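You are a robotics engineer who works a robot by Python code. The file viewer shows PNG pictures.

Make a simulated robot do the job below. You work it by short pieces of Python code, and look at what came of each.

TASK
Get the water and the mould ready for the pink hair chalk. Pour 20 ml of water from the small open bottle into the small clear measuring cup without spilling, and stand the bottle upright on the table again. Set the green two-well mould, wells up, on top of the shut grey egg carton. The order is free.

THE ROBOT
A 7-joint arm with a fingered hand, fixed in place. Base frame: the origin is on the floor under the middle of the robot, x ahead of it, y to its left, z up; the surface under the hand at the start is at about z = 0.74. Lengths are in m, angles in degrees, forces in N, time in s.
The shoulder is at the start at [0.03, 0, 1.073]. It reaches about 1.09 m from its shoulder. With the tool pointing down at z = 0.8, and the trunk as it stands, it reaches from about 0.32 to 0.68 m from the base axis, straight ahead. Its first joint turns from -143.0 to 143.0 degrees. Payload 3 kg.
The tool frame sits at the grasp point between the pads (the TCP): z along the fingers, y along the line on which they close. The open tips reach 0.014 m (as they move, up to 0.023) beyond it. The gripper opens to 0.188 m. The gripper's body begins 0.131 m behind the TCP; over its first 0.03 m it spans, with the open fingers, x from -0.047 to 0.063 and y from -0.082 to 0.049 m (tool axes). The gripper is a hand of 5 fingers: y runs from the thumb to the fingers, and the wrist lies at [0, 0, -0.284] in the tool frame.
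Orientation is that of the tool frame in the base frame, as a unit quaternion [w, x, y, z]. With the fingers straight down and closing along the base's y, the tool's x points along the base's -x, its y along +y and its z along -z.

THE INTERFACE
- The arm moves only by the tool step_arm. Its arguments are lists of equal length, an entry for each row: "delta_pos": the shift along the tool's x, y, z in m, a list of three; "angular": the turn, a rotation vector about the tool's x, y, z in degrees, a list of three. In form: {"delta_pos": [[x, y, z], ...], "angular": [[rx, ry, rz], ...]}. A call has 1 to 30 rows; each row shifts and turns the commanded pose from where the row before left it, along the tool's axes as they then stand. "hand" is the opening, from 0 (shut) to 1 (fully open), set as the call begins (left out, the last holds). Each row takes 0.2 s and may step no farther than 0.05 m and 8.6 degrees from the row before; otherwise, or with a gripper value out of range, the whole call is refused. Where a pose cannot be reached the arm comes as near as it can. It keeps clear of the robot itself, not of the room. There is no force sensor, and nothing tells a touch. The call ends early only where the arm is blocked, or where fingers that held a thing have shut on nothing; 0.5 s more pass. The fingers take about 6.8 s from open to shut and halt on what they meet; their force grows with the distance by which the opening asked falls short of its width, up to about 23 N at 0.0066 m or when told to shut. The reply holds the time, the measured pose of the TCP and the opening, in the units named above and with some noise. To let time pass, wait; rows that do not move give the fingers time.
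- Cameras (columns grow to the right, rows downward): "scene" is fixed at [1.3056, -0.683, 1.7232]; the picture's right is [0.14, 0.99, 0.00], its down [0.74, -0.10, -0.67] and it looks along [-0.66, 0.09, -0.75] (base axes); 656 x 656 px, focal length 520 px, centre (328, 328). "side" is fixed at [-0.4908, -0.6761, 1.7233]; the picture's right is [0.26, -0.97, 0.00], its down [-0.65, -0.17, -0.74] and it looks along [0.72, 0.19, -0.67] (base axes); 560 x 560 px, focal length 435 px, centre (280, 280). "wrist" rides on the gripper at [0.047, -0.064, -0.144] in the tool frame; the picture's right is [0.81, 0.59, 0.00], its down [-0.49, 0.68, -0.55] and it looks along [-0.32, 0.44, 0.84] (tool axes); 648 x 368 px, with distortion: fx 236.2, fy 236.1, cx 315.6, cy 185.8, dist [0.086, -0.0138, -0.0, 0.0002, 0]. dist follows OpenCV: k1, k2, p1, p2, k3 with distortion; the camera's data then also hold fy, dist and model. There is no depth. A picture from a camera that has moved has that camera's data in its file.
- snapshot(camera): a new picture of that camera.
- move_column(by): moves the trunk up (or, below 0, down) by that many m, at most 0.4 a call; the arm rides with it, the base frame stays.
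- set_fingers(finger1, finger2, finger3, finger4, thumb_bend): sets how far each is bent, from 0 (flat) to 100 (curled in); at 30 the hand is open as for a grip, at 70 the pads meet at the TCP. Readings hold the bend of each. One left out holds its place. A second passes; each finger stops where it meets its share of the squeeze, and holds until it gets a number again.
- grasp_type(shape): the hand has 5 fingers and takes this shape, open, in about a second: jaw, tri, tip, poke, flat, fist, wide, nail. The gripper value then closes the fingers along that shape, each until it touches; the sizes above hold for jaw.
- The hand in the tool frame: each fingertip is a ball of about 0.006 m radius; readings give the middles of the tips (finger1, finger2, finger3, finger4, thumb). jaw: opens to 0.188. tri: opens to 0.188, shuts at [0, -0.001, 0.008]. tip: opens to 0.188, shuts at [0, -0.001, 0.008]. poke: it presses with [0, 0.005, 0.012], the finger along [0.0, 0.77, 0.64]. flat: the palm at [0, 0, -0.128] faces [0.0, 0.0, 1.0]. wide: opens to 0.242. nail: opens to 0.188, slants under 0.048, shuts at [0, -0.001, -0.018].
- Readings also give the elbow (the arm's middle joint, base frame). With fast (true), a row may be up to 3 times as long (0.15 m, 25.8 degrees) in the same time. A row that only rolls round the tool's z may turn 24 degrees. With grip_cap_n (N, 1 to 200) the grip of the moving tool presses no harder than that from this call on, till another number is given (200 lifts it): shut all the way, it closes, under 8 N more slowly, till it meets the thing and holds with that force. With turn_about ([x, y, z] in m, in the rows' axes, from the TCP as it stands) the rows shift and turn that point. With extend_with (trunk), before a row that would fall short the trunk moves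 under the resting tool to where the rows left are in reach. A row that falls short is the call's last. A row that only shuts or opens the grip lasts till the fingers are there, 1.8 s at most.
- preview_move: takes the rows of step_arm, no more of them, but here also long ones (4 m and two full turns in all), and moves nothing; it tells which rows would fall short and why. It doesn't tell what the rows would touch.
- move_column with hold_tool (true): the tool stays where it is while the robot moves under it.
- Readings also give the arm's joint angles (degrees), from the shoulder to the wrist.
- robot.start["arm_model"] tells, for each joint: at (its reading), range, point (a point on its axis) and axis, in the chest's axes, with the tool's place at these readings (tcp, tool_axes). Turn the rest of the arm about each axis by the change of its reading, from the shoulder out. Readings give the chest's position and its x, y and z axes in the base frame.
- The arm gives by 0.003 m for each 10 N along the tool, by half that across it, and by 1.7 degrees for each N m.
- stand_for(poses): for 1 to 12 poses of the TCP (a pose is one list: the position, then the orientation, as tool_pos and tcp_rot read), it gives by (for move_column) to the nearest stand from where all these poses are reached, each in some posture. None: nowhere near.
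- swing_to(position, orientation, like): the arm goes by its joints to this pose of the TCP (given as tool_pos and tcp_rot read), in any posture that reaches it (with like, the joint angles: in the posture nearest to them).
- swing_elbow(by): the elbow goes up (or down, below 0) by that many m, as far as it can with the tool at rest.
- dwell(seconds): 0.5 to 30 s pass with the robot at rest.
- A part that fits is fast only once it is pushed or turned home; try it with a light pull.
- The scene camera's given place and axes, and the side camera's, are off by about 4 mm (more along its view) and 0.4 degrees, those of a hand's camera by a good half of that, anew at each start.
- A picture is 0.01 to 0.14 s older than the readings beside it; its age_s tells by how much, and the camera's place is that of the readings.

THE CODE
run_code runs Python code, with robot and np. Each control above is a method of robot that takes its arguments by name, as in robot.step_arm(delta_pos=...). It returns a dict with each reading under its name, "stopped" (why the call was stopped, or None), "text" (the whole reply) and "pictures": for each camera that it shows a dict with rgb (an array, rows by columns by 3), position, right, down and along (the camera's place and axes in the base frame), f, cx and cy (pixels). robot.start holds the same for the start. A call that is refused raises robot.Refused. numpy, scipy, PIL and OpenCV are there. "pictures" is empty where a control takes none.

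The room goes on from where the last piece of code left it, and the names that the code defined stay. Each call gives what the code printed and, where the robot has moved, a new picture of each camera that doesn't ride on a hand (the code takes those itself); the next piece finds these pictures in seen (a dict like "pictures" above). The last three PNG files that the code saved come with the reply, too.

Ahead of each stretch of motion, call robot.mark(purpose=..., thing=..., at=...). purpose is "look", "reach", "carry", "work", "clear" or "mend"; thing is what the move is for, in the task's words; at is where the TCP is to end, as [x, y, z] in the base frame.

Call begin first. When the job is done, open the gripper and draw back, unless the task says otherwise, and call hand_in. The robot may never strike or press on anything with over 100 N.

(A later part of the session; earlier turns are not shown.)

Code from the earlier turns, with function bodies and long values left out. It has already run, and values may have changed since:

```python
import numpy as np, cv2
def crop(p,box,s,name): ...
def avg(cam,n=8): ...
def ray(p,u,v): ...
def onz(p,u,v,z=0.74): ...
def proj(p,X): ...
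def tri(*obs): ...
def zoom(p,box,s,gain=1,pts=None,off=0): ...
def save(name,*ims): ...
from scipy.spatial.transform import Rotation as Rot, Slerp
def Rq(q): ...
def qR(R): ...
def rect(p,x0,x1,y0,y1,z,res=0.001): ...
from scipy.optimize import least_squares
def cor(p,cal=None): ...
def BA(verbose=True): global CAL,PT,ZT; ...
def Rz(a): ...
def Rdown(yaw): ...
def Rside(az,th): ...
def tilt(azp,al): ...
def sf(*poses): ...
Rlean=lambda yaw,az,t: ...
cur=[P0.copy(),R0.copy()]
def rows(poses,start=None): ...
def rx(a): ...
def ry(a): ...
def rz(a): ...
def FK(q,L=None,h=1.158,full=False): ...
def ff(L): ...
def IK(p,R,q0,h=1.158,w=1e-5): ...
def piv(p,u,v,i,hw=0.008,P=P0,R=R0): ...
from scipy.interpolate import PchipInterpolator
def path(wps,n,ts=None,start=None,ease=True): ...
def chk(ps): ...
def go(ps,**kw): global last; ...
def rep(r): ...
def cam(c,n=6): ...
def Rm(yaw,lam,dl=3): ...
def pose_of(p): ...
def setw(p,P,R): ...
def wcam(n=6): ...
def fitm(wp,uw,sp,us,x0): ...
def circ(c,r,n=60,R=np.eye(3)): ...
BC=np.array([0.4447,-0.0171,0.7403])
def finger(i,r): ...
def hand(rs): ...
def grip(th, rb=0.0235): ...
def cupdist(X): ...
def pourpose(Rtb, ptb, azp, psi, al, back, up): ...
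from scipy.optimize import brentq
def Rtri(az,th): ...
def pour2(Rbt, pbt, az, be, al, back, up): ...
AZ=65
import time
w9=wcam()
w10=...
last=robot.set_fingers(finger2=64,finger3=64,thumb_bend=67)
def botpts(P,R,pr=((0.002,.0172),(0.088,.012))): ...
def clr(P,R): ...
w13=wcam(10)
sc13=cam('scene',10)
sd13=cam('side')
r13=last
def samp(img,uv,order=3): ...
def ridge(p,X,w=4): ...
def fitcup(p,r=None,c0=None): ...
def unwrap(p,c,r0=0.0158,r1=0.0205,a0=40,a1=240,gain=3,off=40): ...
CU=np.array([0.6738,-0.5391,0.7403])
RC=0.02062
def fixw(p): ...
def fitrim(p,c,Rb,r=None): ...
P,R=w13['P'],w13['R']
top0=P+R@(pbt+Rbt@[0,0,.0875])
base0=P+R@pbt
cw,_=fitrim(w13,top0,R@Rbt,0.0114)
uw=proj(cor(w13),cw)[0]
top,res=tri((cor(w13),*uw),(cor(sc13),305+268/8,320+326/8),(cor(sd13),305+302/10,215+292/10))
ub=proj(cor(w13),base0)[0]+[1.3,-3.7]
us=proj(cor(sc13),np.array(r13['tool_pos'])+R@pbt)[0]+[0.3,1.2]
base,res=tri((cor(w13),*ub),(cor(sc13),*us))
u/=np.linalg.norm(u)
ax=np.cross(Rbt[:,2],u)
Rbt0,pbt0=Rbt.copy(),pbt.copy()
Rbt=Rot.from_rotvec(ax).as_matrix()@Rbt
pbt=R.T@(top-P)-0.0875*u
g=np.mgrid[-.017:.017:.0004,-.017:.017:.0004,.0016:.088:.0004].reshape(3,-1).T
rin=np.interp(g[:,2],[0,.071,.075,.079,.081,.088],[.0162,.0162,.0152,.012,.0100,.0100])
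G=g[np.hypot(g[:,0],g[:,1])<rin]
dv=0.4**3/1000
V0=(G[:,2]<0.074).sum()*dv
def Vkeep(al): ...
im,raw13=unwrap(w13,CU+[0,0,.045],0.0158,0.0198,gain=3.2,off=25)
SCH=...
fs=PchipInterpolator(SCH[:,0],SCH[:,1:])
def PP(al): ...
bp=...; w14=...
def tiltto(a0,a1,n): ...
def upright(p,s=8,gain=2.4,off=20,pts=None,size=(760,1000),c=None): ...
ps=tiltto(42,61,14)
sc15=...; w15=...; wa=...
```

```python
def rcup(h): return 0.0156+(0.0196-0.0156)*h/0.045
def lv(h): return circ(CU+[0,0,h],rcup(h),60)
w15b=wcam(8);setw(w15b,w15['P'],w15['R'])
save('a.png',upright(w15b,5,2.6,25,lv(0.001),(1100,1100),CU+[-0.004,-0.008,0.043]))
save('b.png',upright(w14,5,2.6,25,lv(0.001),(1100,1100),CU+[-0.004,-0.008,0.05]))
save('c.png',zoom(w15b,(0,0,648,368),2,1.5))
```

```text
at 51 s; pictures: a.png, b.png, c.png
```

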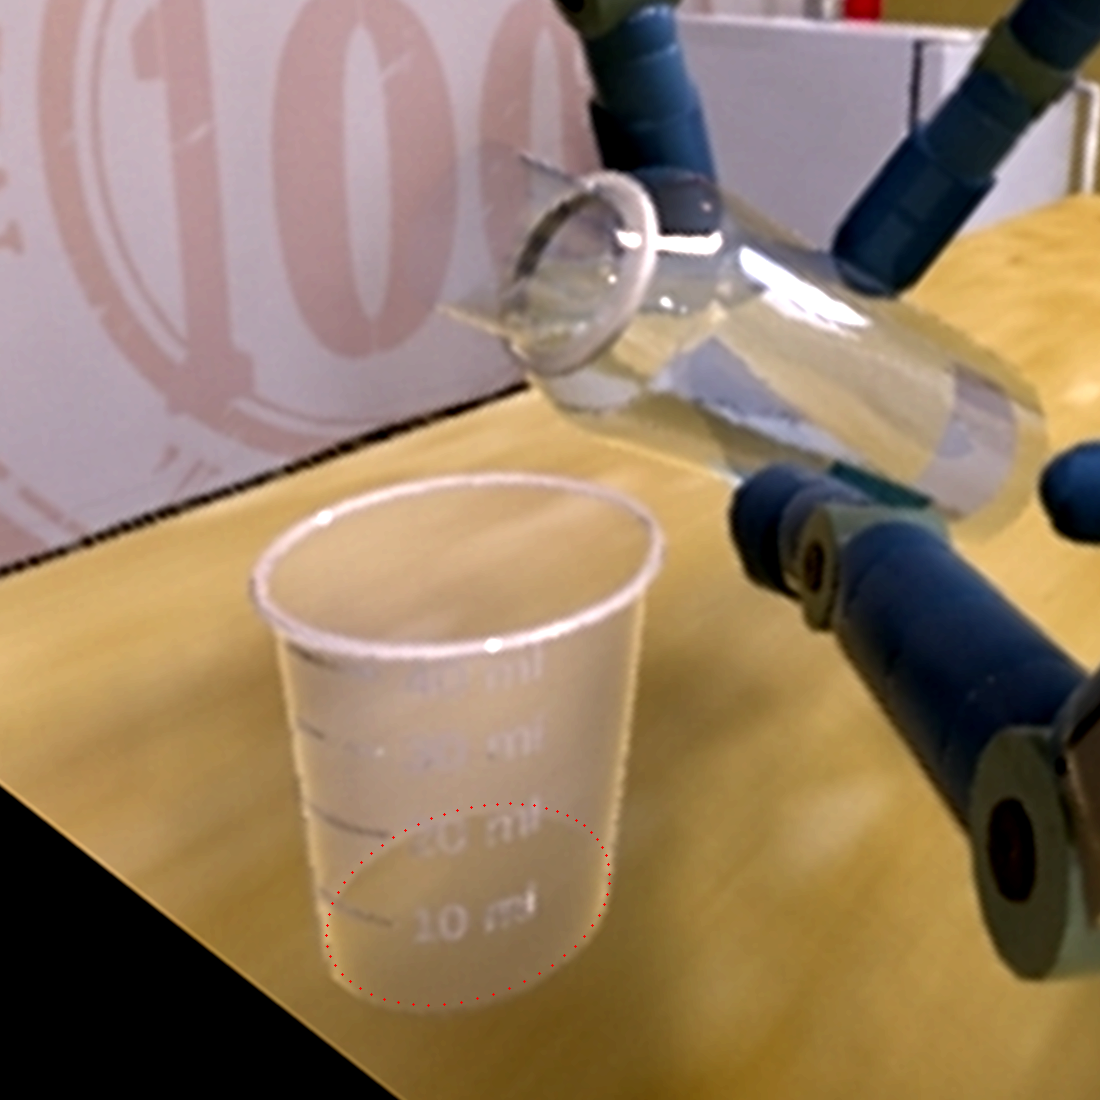

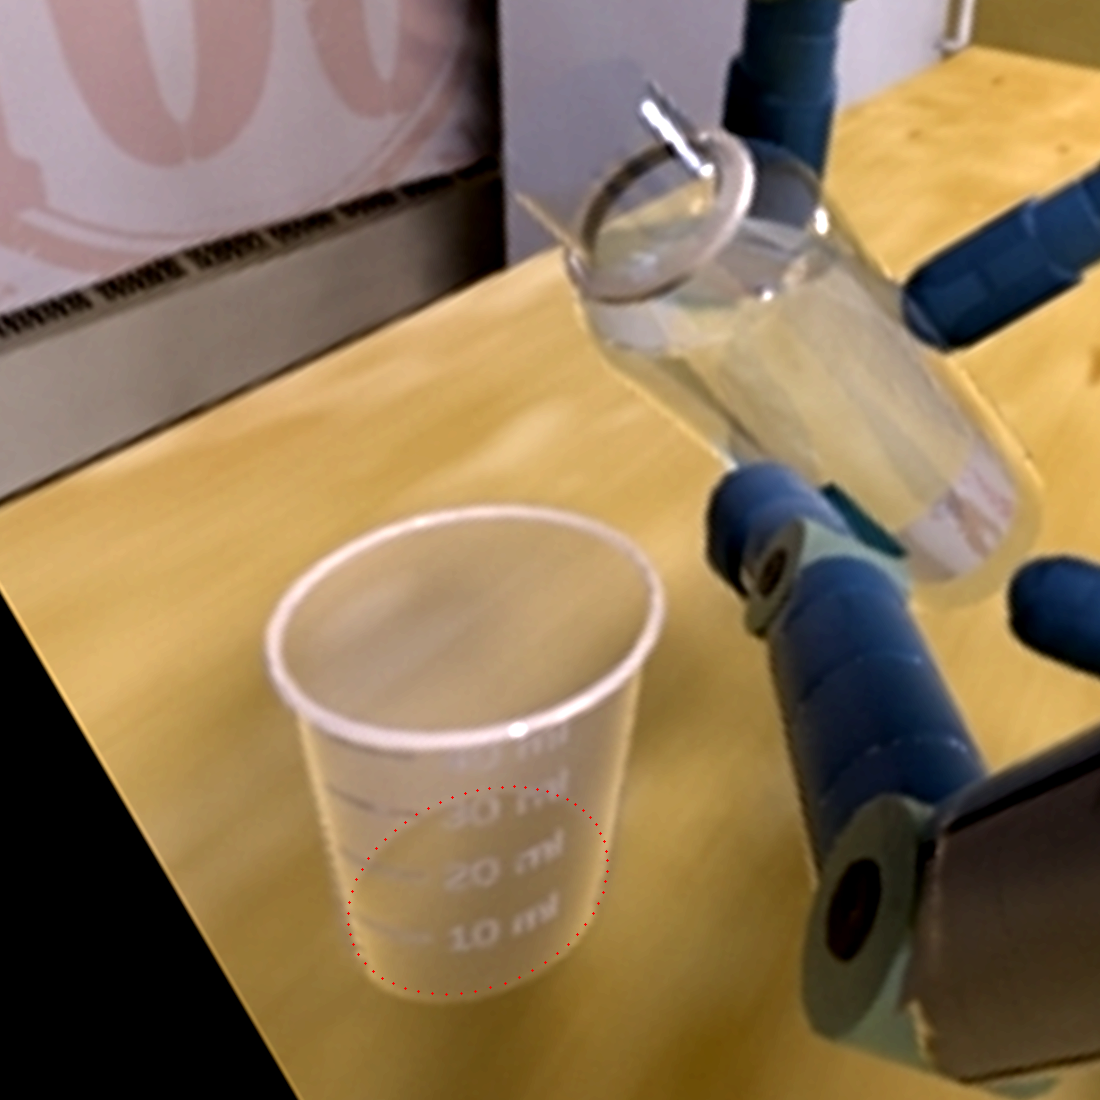

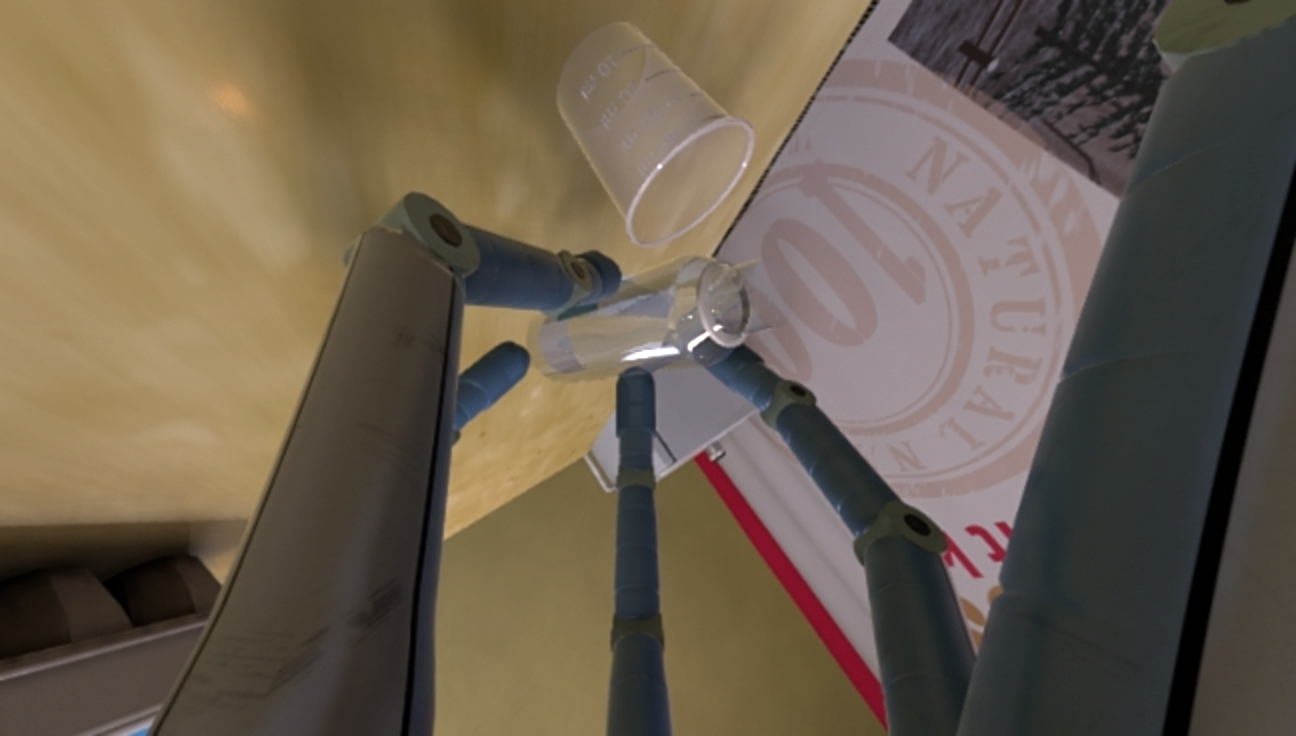

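```python
ims=[]
for p in (w13,w14,w15b):
    P,R=p['P'],p['R']
    bp=botpts(P,R,((0.0875,.0114),(0.0995,.0095)))
    ims.append(zoom(cor(p),(335,115,410,190),8,3.0,bp,45))
save('a.png',*ims[:2]);
p=w10;c10=np.array([0.4435,-0.01715,0.7403]);bp=np.vstack([circ(c10+[0,0,.0875],.0114,30),circ(c10+[0,0,.0995],.0095,30)])
save('b.png',ims[2],zoom(cor(w10),(335,115,410,190),8,4.0,bp,0))
save('c.png',zoom(cor(w10),(335,115,410,190),12,5.0,None,0),zoom(cor(sc15),(330,370,370,410),16,2.5,botpts(w15['P'],w15['R'],((0.0995,.0095),)),50))
```

```text
at 51 s; pictures: a.png, b.png, c.png
```

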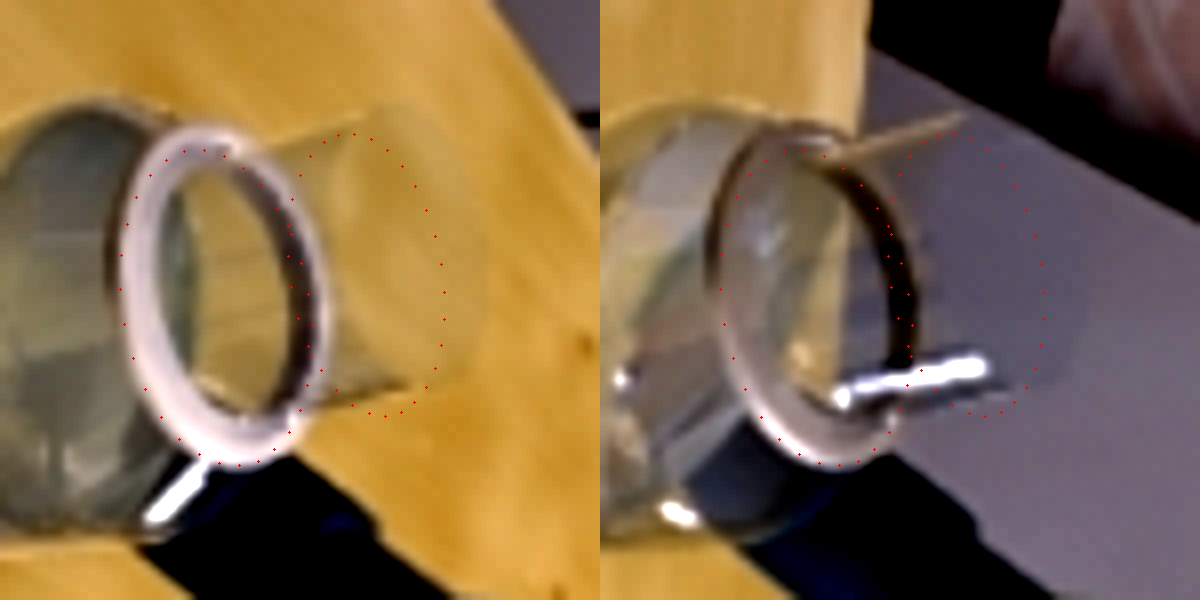

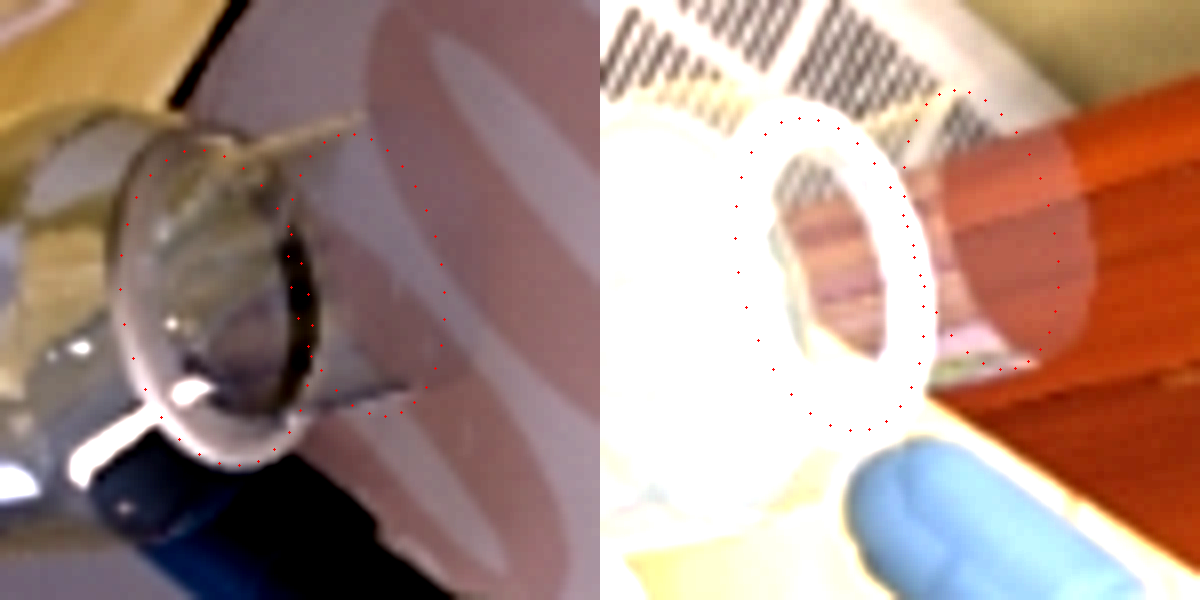

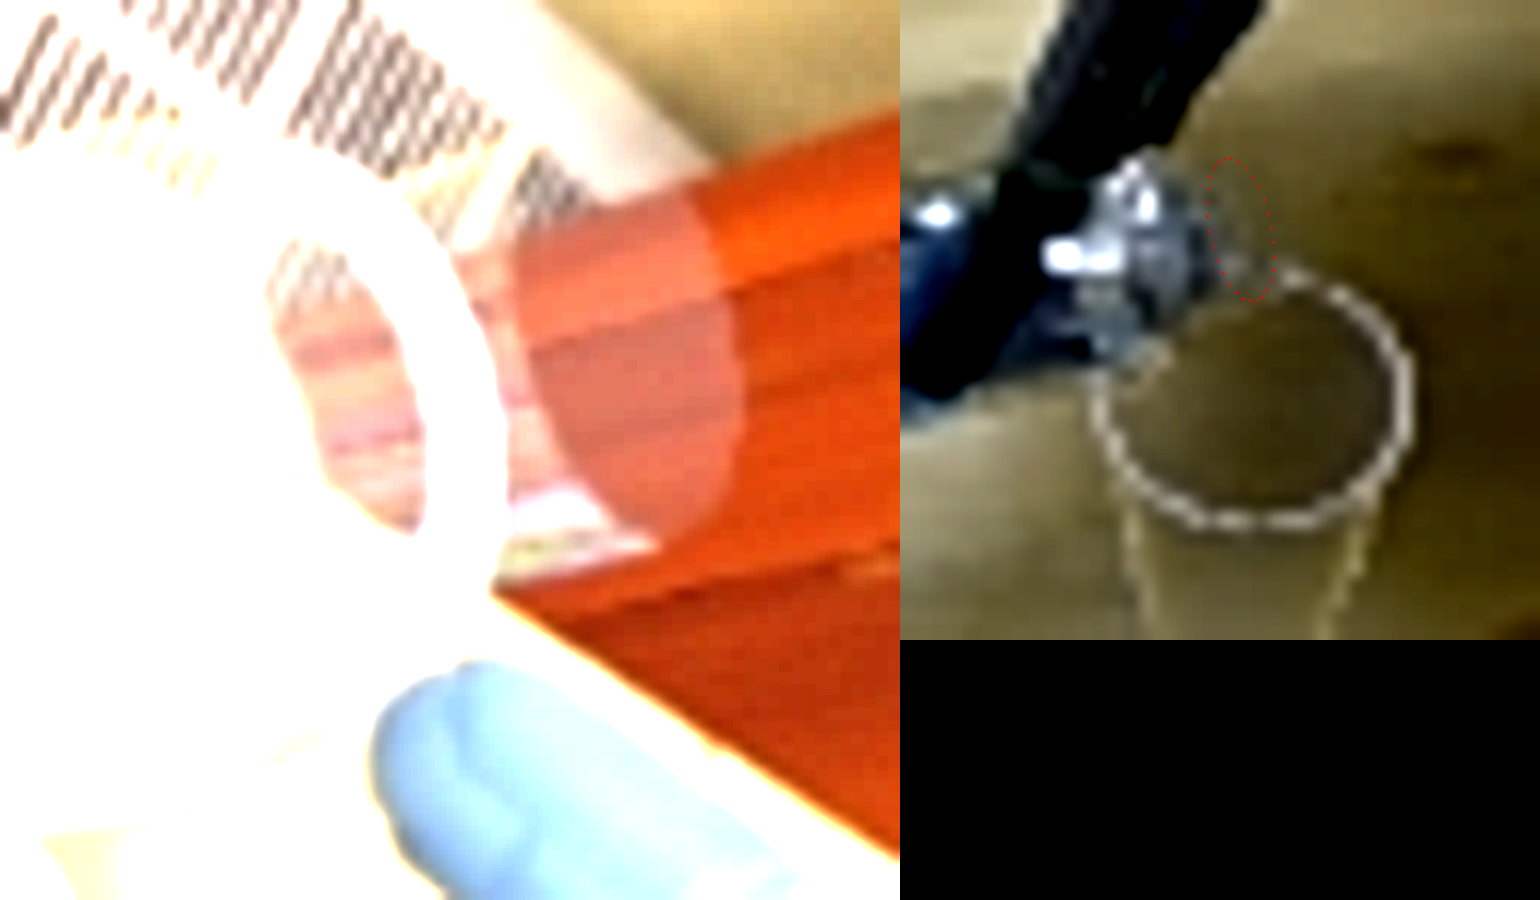

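```python
p10=cor(w10)
for h in (0.101,0.102,0.103): print(h,(proj(p10,c10+[0,0,h])[0]-[335,115])*8)
cc10,_=fitrim(w10,c10+[0,0,.0875],np.eye(3),0.01135)
pb10=w10['R'].T@(c10-w10['P']);Rb10=w10['R'].T@Rz(AZ)
cc13,_=fitrim(w13,top,w13['R']@Rbt,0.01135)
def fb(x):
    Rb_=Rot.from_rotvec(Rb10@[x[3],x[4],0]).as_matrix()@Rb10; u=Rb_[:,2]; c=pb10+0.051*Rb10[:,2]+x[:3]
    W=lambda p,h:p['P']+p['R']@(c+(h-0.051)*u)
    r=list(x[:3]/0.0012)
    r+=list((proj(cor(w13),W(w13,0.002))[0]-proj(p10,c10+[0,0,.002])[0]-[2,-3.7])/0.7)
    r+=list((proj(cor(w13),W(w13,0.0875))[0]-proj(cor(w13),cc13)[0])/0.5)
    r+=list((W(w13,0.0875)-cc13)/0.002)
    r+=list((proj(cor(w13),W(w13,0.102))[0]-[335+408/8,115+246/8])/0.7)
    r+=list((proj(cor(sc13),W(w13,0.0875))[0]-[305+268/8,320+326/8])/0.5)
    return np.array(r),Rb_,c-0.051*u
s=least_squares(lambda x:fb(x)[0],np.zeros(5),x_scale=[.001]*3+[.02]*2);print((s.x[:3]*1000).round(1),np.degrees(s.x[3:]),s.fun.round(1))
_,Rbt,pbt=fb(s.x)
prof=[(0.002,.017)]+[(h,.017) for h in np.linspace(0.004,0.076,60)]+[(0.079,.0162),(0.082,.0145),(0.085,.012),(0.087,.0127),(0.088,.0127),(0.095,.0098),(0.102,.0098)]
BOT=np.vstack([circ([0,0,h],r_,72) for h,r_ in prof])
def lipof(P,R):
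    u=(R@Rbt)[:,2];dn=-(np.array([0,0,1.])-u*u[2]);dn/=np.linalg.norm(dn);hd=np.array([u[0],u[1],0]);hd/=np.linalg.norm(hd)
    L=P+R@pbt+0.102*u+0.009*dn-CU-[0,0,.045];return (np.array([L@hd,L@np.cross([0,0,1],hd),L[2]])*1000).round(1)
print(clr(w15['P'],w15['R']),lipof(w15['P'],w15['R']))
g=np.mgrid[-.017:.017:.0004,-.017:.017:.0004,.0016:.102:.0004].reshape(3,-1).T
rin=np.interp(g[:,2],[0,.074,.079,.083,.087,.102],[.0161,.0161,.015,.0125,.009,.009]);G=g[np.hypot(g[:,0],g[:,1])<rin]
V0=(G[:,2]<0.074).sum()*dv
def Vkeep(al): a=np.radians(al); return ((G[:,2]-.102)*np.cos(a)-(G[:,0]-.009)*np.sin(a)<0).sum()*dv
print(V0,[(a,float(round(V0-Vkeep(a),1))) for a in range(60,86,2)])
def pour3(al,back,up,be,az=-39):
    Rf=lambda ph:Rtri(az,be)@Rz(-ph)
    ph=brentq(lambda ph:np.degrees(np.arccos((Rf(ph)@Rbt)[2,2]))-al,5,175); R=Rf(ph); u=(R@Rbt)[:,2]
    hd=np.array([u[0],u[1],0]);hd/=np.linalg.norm(hd); dn=-(np.array([0,0,1.])-u*u[2]);dn/=np.linalg.norm(dn)
    return CU-back*hd+[0,0,0.045+up]-(0.102*u+0.009*dn)-R@pbt,R
SCH=np.array([[15,.036,.086,38],[30,.022,.068,39],[42,.012,.049,40],[50,.008,.036,40],[60,.007,.023,39],[64,.007,.019,38.5],[70,.007,.016,37.5],[78,.007,.013,35],[86,.007,.013,31]])
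fs=PchipInterpolator(SCH[:,0],SCH[:,1:])
def PP(al): return pour3(al,*fs(al))
for al in (30,42,50,60,64,70,74,78,82,86): print(clr(*PP(al)),PP(al)[0].round(4))
bp=botpts(w15['P'],w15['R'],((0.002,.017),(0.0875,.01135),(0.102,.0093)))
save('a.png',zoom(cor(w15b),(255,115,410,200),6,2.2,bp,20),zoom(cor(sc15),(305,365,370,415),10,2,bp,30))
```

```text
0.101 [404.57228767 223.7523569 ]
0.102 [418.3468455  219.67913197]
0.103 [432.29487089 215.55320063]
[0.5 0.  0.4] [ 0.61746702 -3.61224177] [ 0.4  0.   0.3  0.1  0.3 -0.6 -0.7  0.1  0.  -0.1  0.8  1.   0.5  0.4]
{'tilt': 61.1, 'f': 9, 'b': np.float64(5.1), 't': 30, 'bt': 20} [ 4.7  0.9 30.2]
58.93939200000001 [(60, -4.9), (62, -3.9), (64, -2.7), (66, -1.3), (68, 0.3), (70, 2.3), (72, 4.8), (74, 7.8), (76, 11.7), (78, 16.6), (80, 21.9), (82, 27.4), (84, 32.9)]
{'tilt': 30.0, 'f': 16, 'b': np.float64(25.8), 't': 33, 'bt': 22} [ 0.6379 -0.5812  0.8176]
{'tilt': 42.0, 'f': 8, 'b': np.float64(17.0), 't': 27, 'bt': 14} [ 0.6441 -0.5824  0.8066]
{'tilt': 50.0, 'f': 11, 'b': np.float64(10.2), 't': 24, 'bt': 11} [ 0.6482 -0.5845  0.7997]
{'tilt': 60.0, 'f': 18, 'b': np.float64(4.4), 't': 22, 'bt': 11} [ 0.6532 -0.5894  0.795 ]
{'tilt': 64.0, 'f': 21, 'b': np.float64(3.2), 't': 20, 'bt': 13} [ 0.6554 -0.5912  0.7944]
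{'tilt': 70.0, 'f': 24, 'b': np.float64(4.0), 't': 21, 'bt': 19} [ 0.6591 -0.5932  0.7967]
{'tilt': 74.0, 'f': 26, 'b': np.float64(3.9), 't': 13, 'bt': 24} [ 0.6617 -0.5941  0.7983]
{'tilt': 78.0, 'f': 27, 'b': np.float64(4.5), 't': 6, 'bt': 29} [ 0.6642 -0.5945  0.8008]
{'tilt': 82.0, 'f': 28, 'b': np.float64(5.9), 't': 0, 'bt': 36} [ 0.6665 -0.5946  0.8042]
{'tilt': 86.0, 'f': 29, 'b': np.float64(7.2), 't': -6, 'bt': 43} [ 0.6686 -0.5943  0.8077]
at 51 s; pictures: a.png
```

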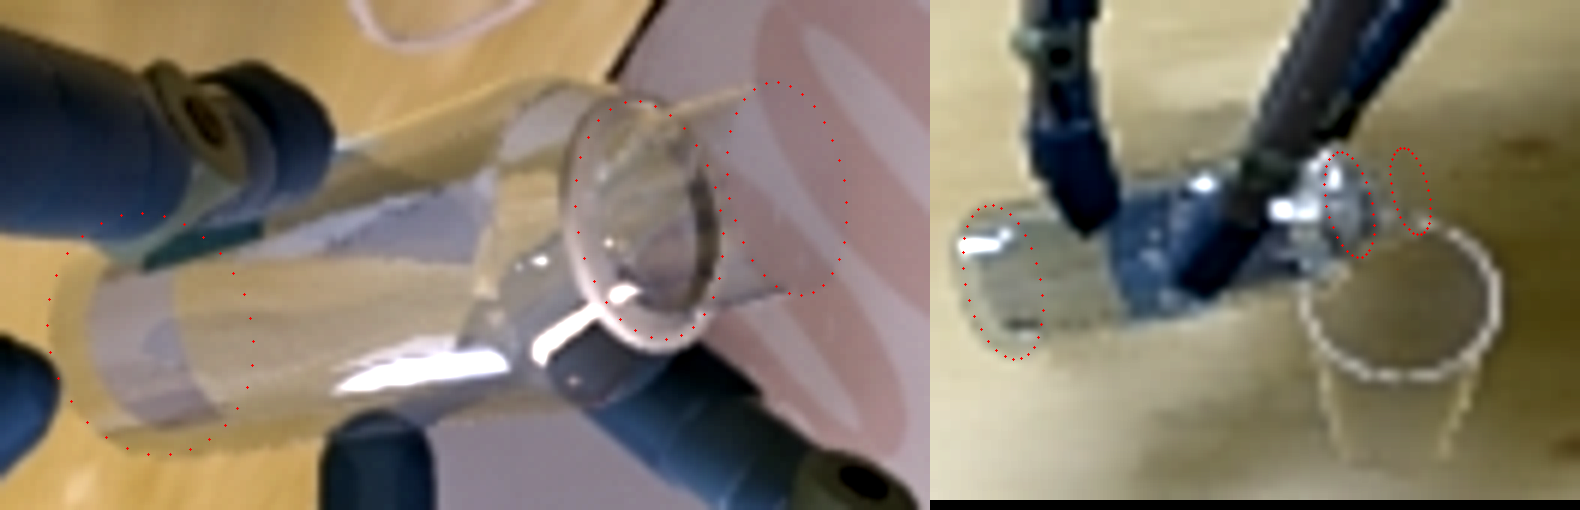

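```python
H=hand([0.1445,0.0255,0.025,0.046,0.02])
for be in (24,27,30,33):
    out=[]
    for al,up in ((66,.020),(72,.018),(78,.017),(81,.017),(84,.017)):
        P,R=pour3(al,.007,up,be);X=H[:,:3]@R.T+P;z=(X[:,2]-H[:,3]-0.7403)*1000
        q,e=IK(P,R,np.array(last['joint angles']),1.0775)
        out.append(f"a{al} f1:{z[:30].min():.0f} f4:{z[90:120].min():.0f} th:{z[120:150].min():.0f} cam:{z[-1]:.0f}")
    pc={'cam':'wrist',**w15};setw(pc,P,R)
    print(be,out,q.round(),round(e,4),proj(cor(pc),lv(0.022)).min(0).round())
```

```text
24 ['a66 f1:43 f4:24 th:11 cam:45', 'a72 f1:30 f4:33 th:13 cam:42', 'a78 f1:17 f4:43 th:18 cam:41', 'a81 f1:11 f4:48 th:21 cam:41', 'a84 f1:6 f4:54 th:24 cam:41'] [ 67.  32. -14.   8.   9.  -5. -22.] 0.0 [330.  13.]
27 ['a66 f1:41 f4:26 th:13 cam:52', 'a72 f1:27 f4:35 th:16 cam:49', 'a78 f1:15 f4:45 th:21 cam:48', 'a81 f1:9 f4:50 th:24 cam:48', 'a84 f1:4 f4:56 th:27 cam:49'] [ 66.  32. -14.   8.  14.  -3. -29.] 0.0 [334.  14.]
30 ['a66 f1:38 f4:28 th:15 cam:59', 'a72 f1:25 f4:36 th:18 cam:56', 'a78 f1:13 f4:47 th:23 cam:55', 'a81 f1:7 f4:52 th:27 cam:56', 'a84 f1:2 f4:58 th:30 cam:57'] [ 63.  32. -12.   8.  18.  -2. -35.] 0.0 [338.  15.]
33 ['a66 f1:36 f4:30 th:18 cam:66', 'a72 f1:23 f4:38 th:21 cam:63', 'a78 f1:11 f4:48 th:26 cam:63', 'a81 f1:6 f4:54 th:30 cam:63', 'a84 f1:0 f4:60 th:33 cam:65'] [ 57.  31.  -9.   7.  21.   0. -41.] 0.0 [342.  16.]
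at 51 s; pictures: none, as the robot has not moved
```

```python
SCH=np.array([[15,.036,.086,37],[30,.022,.068,37],[42,.012,.051,37],[50,.008,.040,37],[60,.007,.028,37.5],[65,.007,.022,37.5],[70,.007,.020,37],[76,.007,.020,37],[80,.007,.022,37],[84,.007,.026,36],[88,.007,.029,33]])
fs=PchipInterpolator(SCH[:,0],SCH[:,1:])
for al in (65,70,76,80,82,84): print(clr(*PP(al)))
cur[0]=w15['P'].copy();cur[1]=w15['R'].copy()
ps=path([PP(64.5)],5,ease=False)+tiltto(64.5,72,10)
def look(n=6):
    global wa,wl,sl
    wa=wcam(1);sa=cam('scene',1); time.sleep(2.5)
    wl=fixw(wcam(n));setw(wa,wl['P'],wl['R']);sl=cam('scene',4)
    print(clr(wl['P'],wl['R']),'lip',lipof(wl['P'],wl['R']))
    c=CU+[-0.002,-0.003,0.040]
    save('a.png',upright(wa,5.5,2.5,25,None,(760,1050),c),upright(wl,5.5,2.5,25,None,(760,1050),c))
    save('c.png',zoom(sa,(305,355,385,430),8,1.6),zoom(sl,(305,355,385,430),8,1.6))
if chk(ps):
    robot.mark(purpose='work',thing='small open bottle',at=PP(79)[0].round(4).tolist())
    go(ps);AL=72;look();w16=wl
```

```text
{'tilt': 65.0, 'f': 21, 'b': np.float64(6.0), 't': 23, 'bt': 17}
{'tilt': 70.0, 'f': 24, 'b': np.float64(6.4), 't': 25, 'bt': 23}
{'tilt': 76.0, 'f': 26, 'b': np.float64(8.9), 't': 16, 'bt': 33}
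{'tilt': 80.0, 'f': 28, 'b': np.float64(12.2), 't': 11, 'bt': 42}
{'tilt': 82.0, 'f': 30, 'b': np.float64(14.7), 't': 9, 'bt': 47}
{'tilt': 84.0, 'f': 31, 'b': np.float64(17.5), 't': 8, 'bt': 53}
max step 0.0028 1.27
every row is in reach
fingertips at the last pose, as now bent (base frame): [[0.705, -0.462, 0.77], [0.684, -0.593, 0.813], [0.665, -0.617, 0.814], [0.63, -0.629, 0.789], [0.654, -0.593, 0.782]]
t 54.6 stopped None pos [0.658, -0.594, 0.8049] err mm [-2.4 -0.3  2.4] rot err [-0.24 -0.13 -0.2 ]
open 0.1257 bend [0.0, 61.0, 62.0, 53.0, 66.0] tips [[0.1362, -0.044, -0.0176], [0.0142, 0.0211, 0.0091], [-0.0151, 0.0199, 0.0085], [-0.0438, -0.0145, 0.0079], [0.0004, -0.0191, 0.0087]] q [51.5, 30.6, -4.3, 7.4, 28.0, 2.0, -34.7] chest [-0.0002, -0.0004, 1.0775]
cup rim [ 0.672  -0.5394  0.788 ] 0.02062 85 0.1
pose by cup [ 0.6598 -0.5937  0.8022] shift mm [ 1.8  0.3 -2.7]
{'tilt': 72.2, 'f': 25, 'b': np.float64(7.1), 't': 22, 'bt': 26} lip [-7.1  0.5 19.6]
at 59 s; pictures: scene, side, a.png, c.png
```

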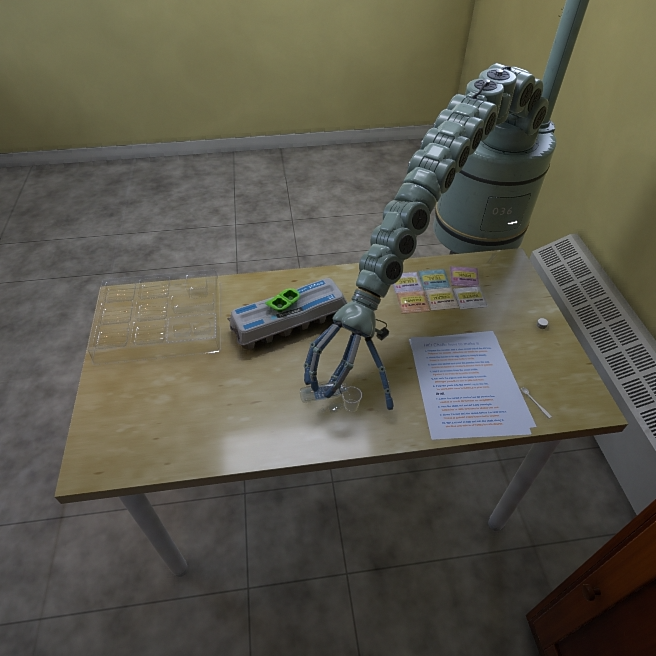

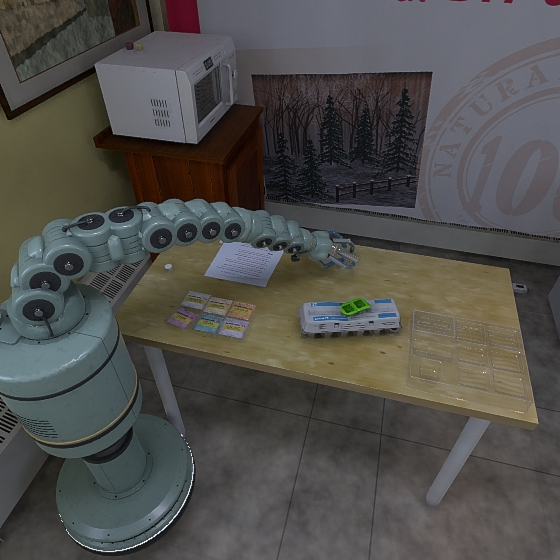

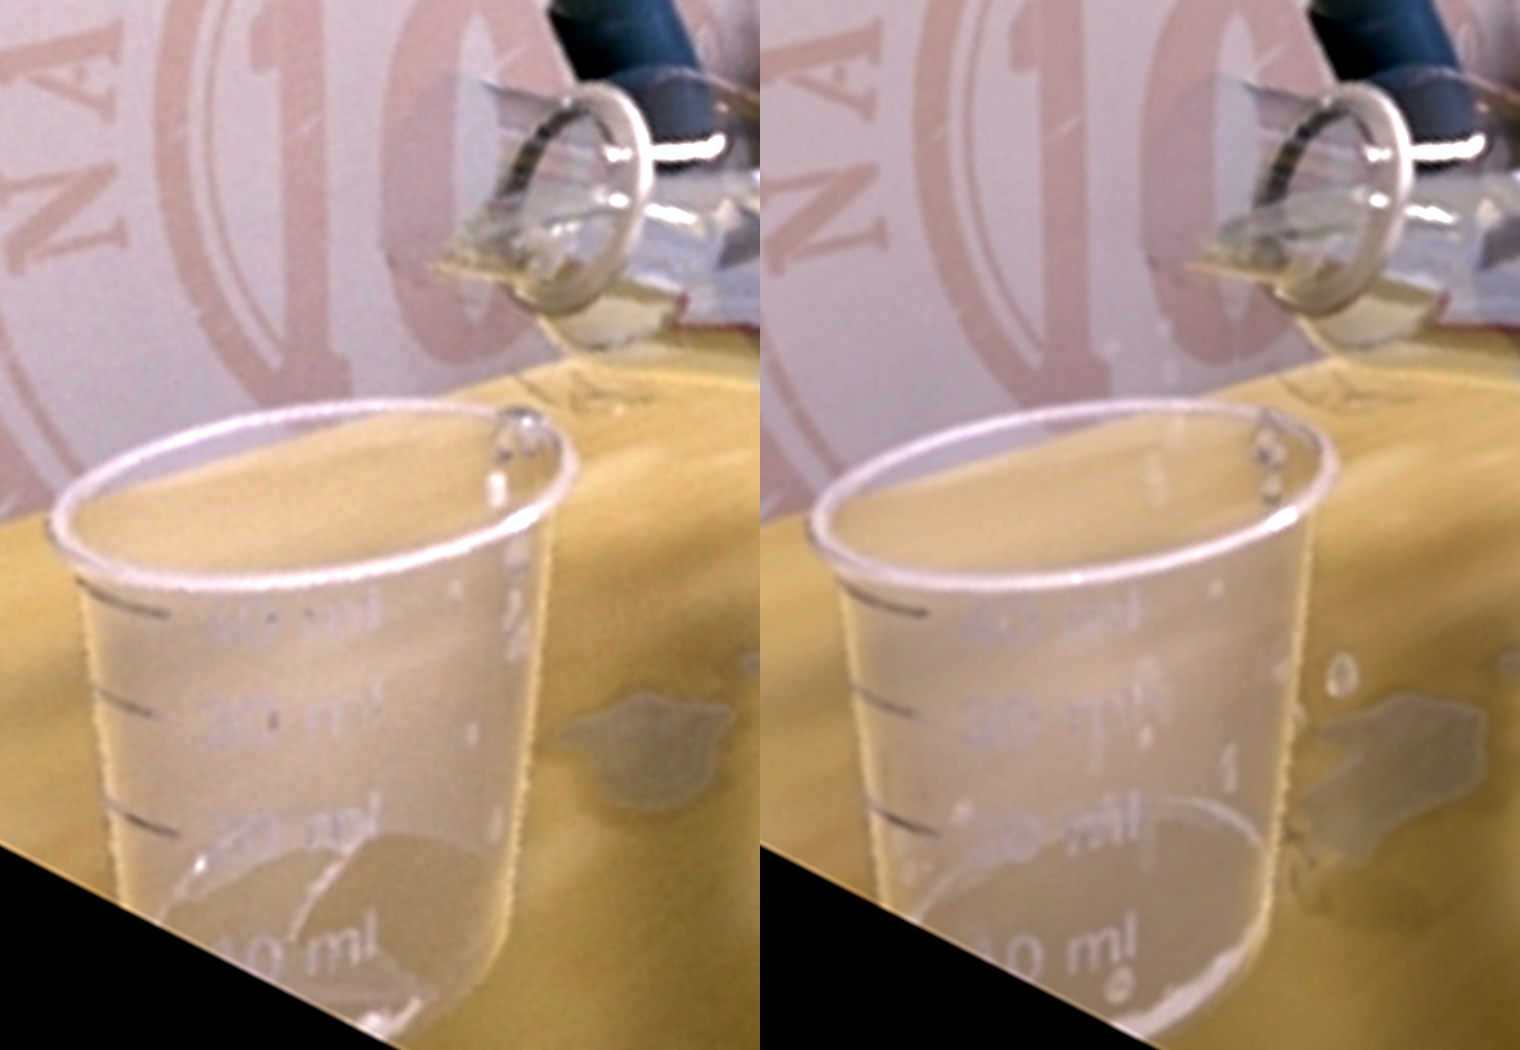

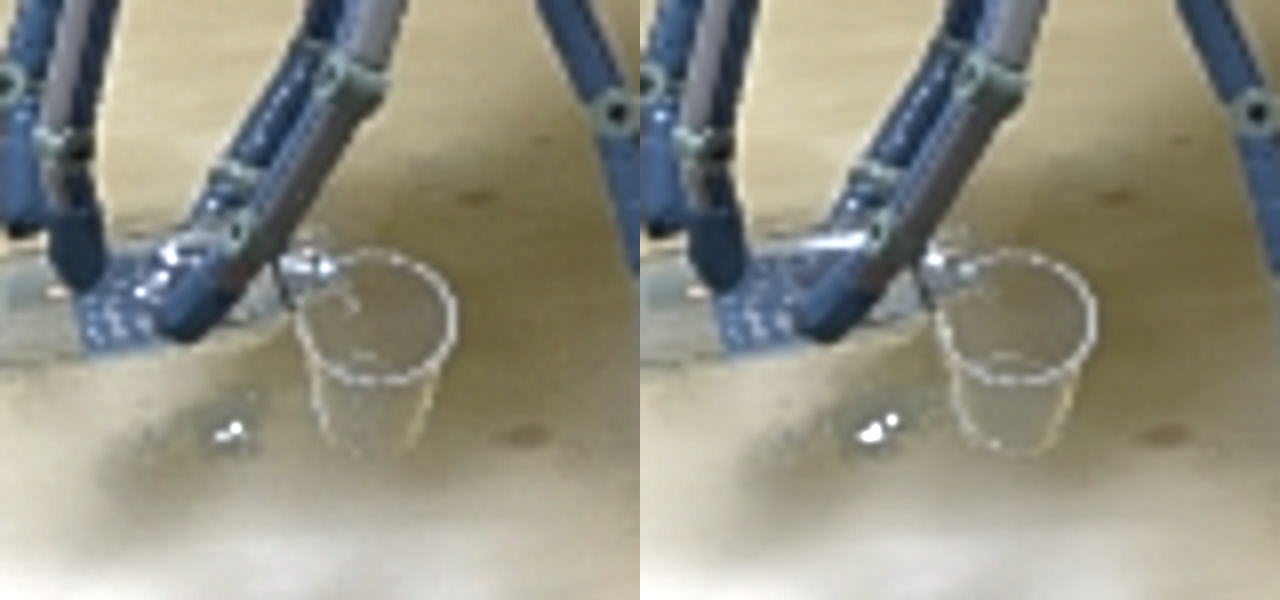

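```python
wb=wcam(1);setw(wb,wl['P'],wl['R']);wc=wcam(5);setw(wc,wl['P'],wl['R']);sb=cam('scene',4)
print(robot.snapshot(camera='wrist'). get('taken'))
u=(wl['R']@Rbt)[:,2];hd=np.array([u[0],u[1],0]);hd/=np.linalg.norm(hd)
lines=np.array([CU+hd*d+[0,0,z] for d in (-0.007,-0.020,-0.030,-0.040) for z in np.arange(0,0.065,0.004)])
c=CU+[-0.005,-0.015,0.036]
save('a.png',upright(wb,7,2.5,25,lines,(1300,1150),c))
save('b.png',upright(wc,7,2.5,25,None,(1300,1150),c))
save('c.png',*[np.clip((rect(cor(p),0.62,0.72,-0.61,-0.51,0.7405,0.0002).astype(float)-30)*2.6,0,255).astype(np.uint8) for p in (wa,wc,sb)])
print(hd,onz(cor(sb),305+230/8,355+432/8)-CU)
```

```text
[0.13327596 0.99107897 0.        ] [ 0.00155484 -0.03991317 -0.0003    ]
at 62 s; pictures: a.png, b.png, c.png
```

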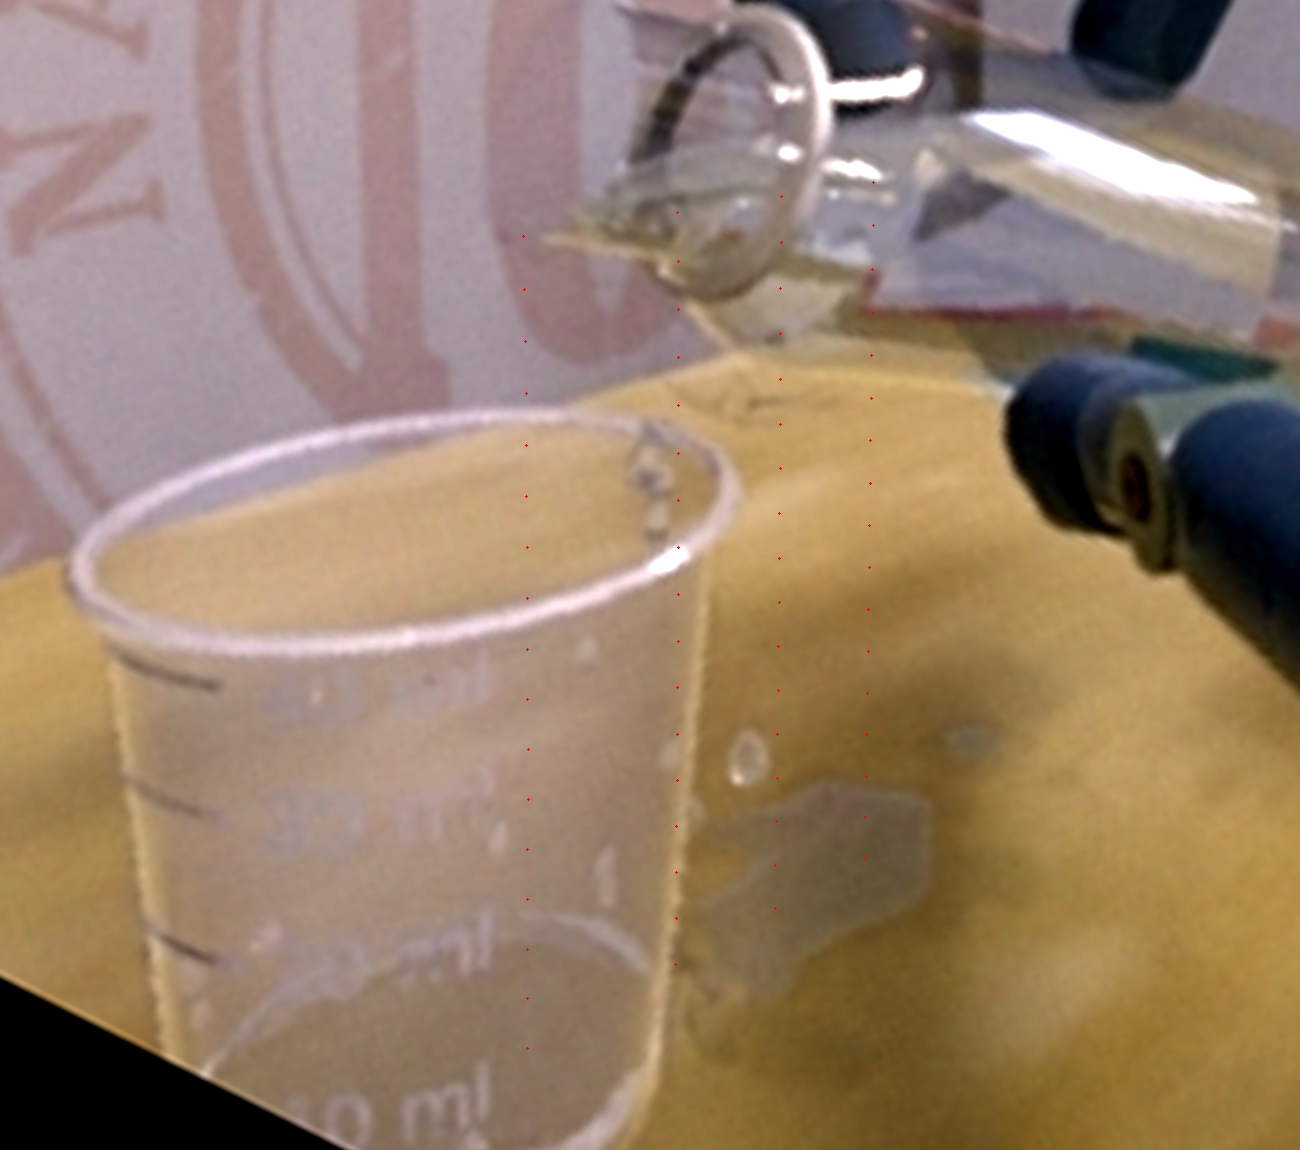

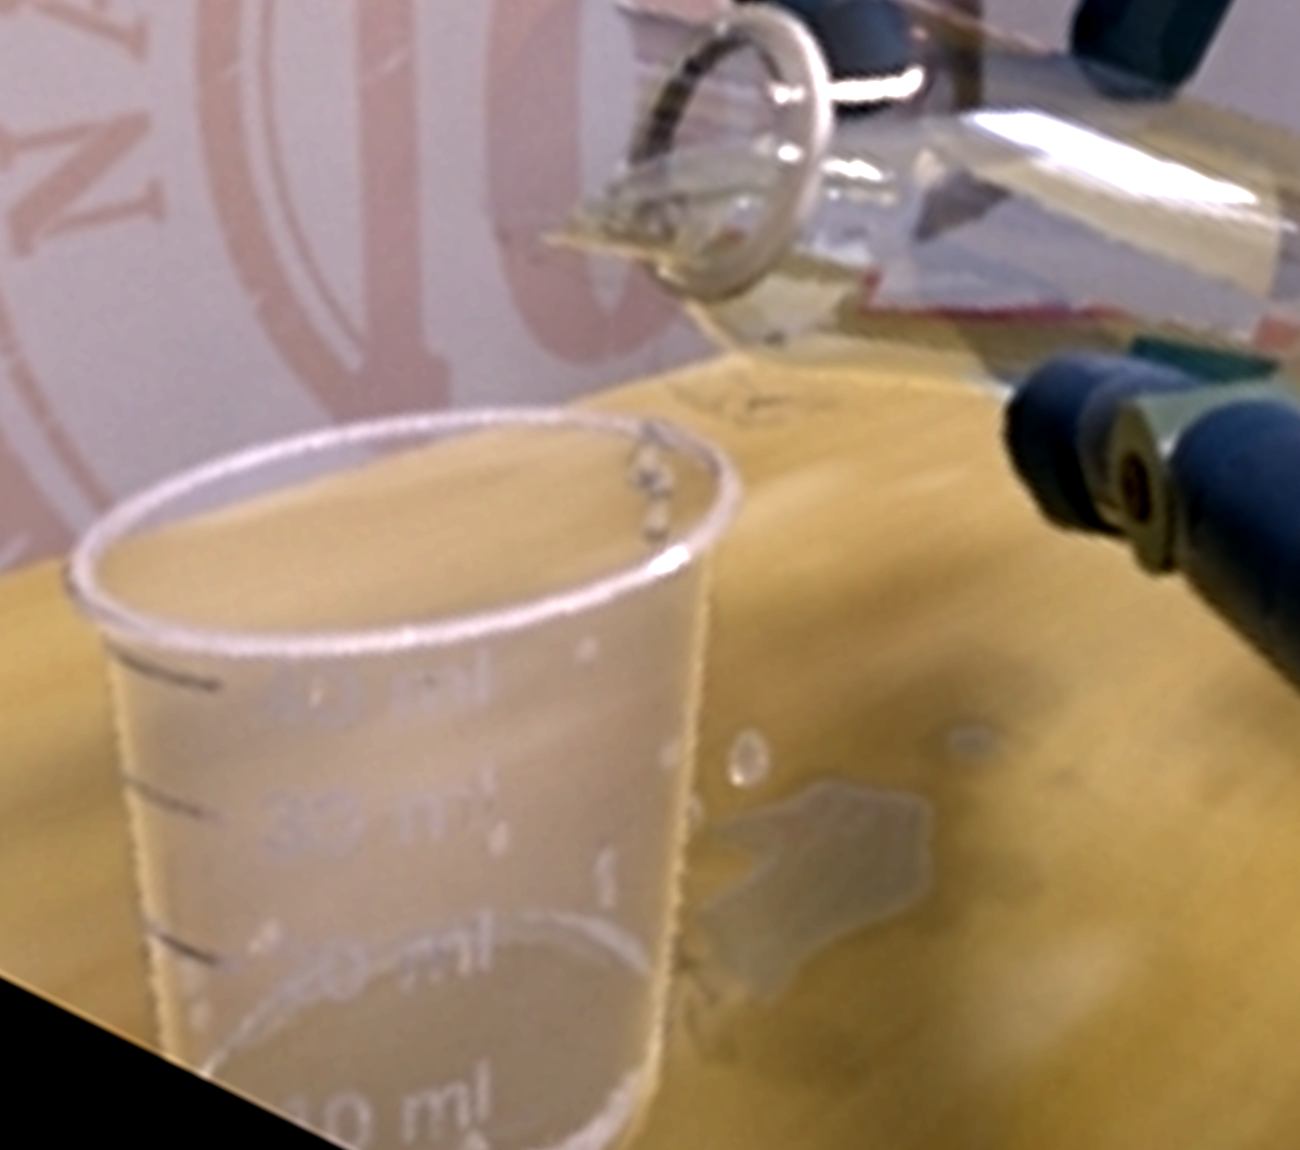

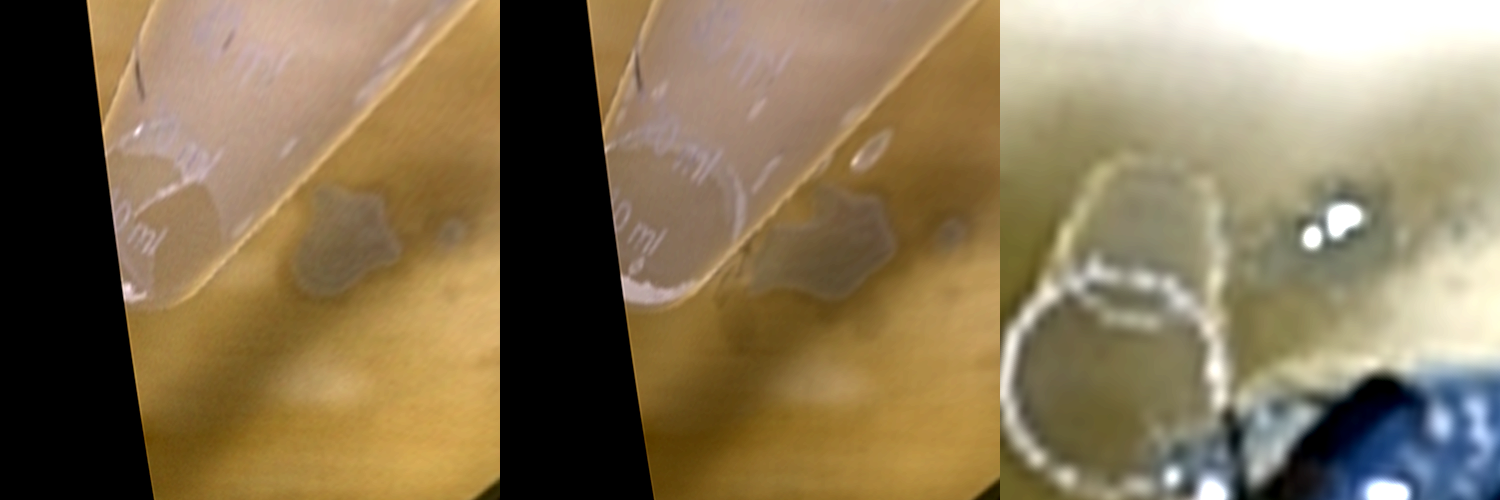

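```python
w16c=wc;sc16=sb
SCH=np.array([[15,.036,.086,37],[30,.022,.068,37],[42,.012,.051,37],[50,.004,.044,37],[60,-.005,.032,37],[66,-.0075,.027,37],[72,-.0075,.022,37],[76,-.0075,.0195,36.5],[79,-.0075,.018,36],[81,-.0075,.018,35.5],[84,-.0075,.023,35],[88,-.0075,.029,33]])
fs=PchipInterpolator(SCH[:,0],SCH[:,1:])
for al in (60,66,72,74,76,78,79,80,81,82,84): print(clr(*PP(al)))
cur[0]=wl['P'].copy();cur[1]=wl['R'].copy()
ps=path([pour3(71.8,.006,.0255,37),pour3(71.6,-.001,.0265,37),pour3(71.6,-.006,.025,37),PP(71.8)],14)
for p in ps[1::2]: print(clr(*p),lipof(*p))
if chk(ps):
    robot.mark(purpose='mend',thing='small open bottle',at=ps[-1][0].round(4).tolist())
    go(ps);AL=71.8;look();w17=wl
    c=CU+[-0.003,-0.008,0.036]
    lines=np.array([CU+hd*d+[0,0,z] for d in (0.0195,-0.0195) for z in np.arange(0.045,0.066,0.004)])
    save('a.png',upright(wl,6.5,2.5,25,lines,(1300,1150),c))
```

```text
{'tilt': 60.0, 'f': 7, 'b': np.float64(5.8), 't': 29, 'bt': 20}
{'tilt': 66.0, 'f': 9, 'b': np.float64(4.2), 't': 28, 'bt': 24}
{'tilt': 72.0, 'f': 12, 'b': np.float64(3.3), 't': 25, 'bt': 28}
{'tilt': 74.0, 'f': 13, 'b': np.float64(3.3), 't': 20, 'bt': 30}
{'tilt': 76.0, 'f': 14, 'b': np.float64(3.3), 't': 15, 'bt': 33}
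{'tilt': 78.0, 'f': 15, 'b': np.float64(3.3), 't': 11, 'bt': 35}
{'tilt': 79.0, 'f': 15, 'b': np.float64(3.6), 't': 9, 'bt': 36}
{'tilt': 80.0, 'f': 15, 'b': np.float64(4.1), 't': 7, 'bt': 38}
{'tilt': 81.0, 'f': 16, 'b': np.float64(4.7), 't': 6, 'bt': 39}
{'tilt': 82.0, 'f': 16, 'b': np.float64(6.2), 't': 5, 'bt': 42}
{'tilt': 84.0, 'f': 18, 'b': np.float64(11.3), 't': 6, 'bt': 50}
{'tilt': 72.1, 'f': 24, 'b': np.float64(8.9), 't': 25, 'bt': 29} [-7.   0.3 22. ]
{'tilt': 71.8, 'f': 23, 'b': np.float64(11.0), 't': 28, 'bt': 31} [-6.3  0.1 25.1]
{'tilt': 71.7, 'f': 21, 'b': np.float64(10.6), 't': 29, 'bt': 32} [-3.5 -0.1 26.1]
{'tilt': 71.6, 'f': 17, 'b': np.float64(9.3), 't': 30, 'bt': 32} [ 1.4  0.  26.5]
{'tilt': 71.6, 'f': 13, 'b': np.float64(7.1), 't': 29, 'bt': 31} [ 5.2  0.  25.5]
{'tilt': 71.7, 'f': 12, 'b': np.float64(5.0), 't': 27, 'bt': 30} [ 7.  -0.  23.8]
{'tilt': 71.8, 'f': 12, 'b': np.float64(3.4), 't': 25, 'bt': 28} [ 7.5 -0.  22.1]
max step 0.0026 0.11
every row is in reach
fingertips at the last pose, as now bent (base frame): [[0.708, -0.447, 0.773], [0.686, -0.579, 0.815], [0.668, -0.603, 0.816], [0.632, -0.614, 0.791], [0.657, -0.578, 0.784]]
t 64.9 stopped None pos [0.6608, -0.58, 0.804] err mm [-1.4 -0.7 -0.4] rot err [ 0.36 -0.05 -0.1 ]
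open 0.1257 bend [0.0, 61.0, 62.0, 53.0, 66.0] tips [[0.1362, -0.044, -0.0176], [0.0142, 0.0211, 0.0091], [-0.0151, 0.0199, 0.0085], [-0.0438, -0.0145, 0.0079], [0.0004, -0.0191, 0.0087]] q [52.0, 29.8, -5.5, 8.6, 28.9, 1.3, -33.9] chest [-0.0002, -0.0004, 1.0775]
cup rim [ 0.672  -0.5391  0.7852] 0.02062 84 0.11
pose by cup [ 0.6626 -0.58    0.8041] shift mm [1.8 0.  0.1]
{'tilt': 71.4, 'f': 12, 'b': np.float64(3.4), 't': 26, 'bt': 28} lip [ 6.8 -0.6 22.1]
at 69 s; pictures: scene, side, c.png, a.png
```

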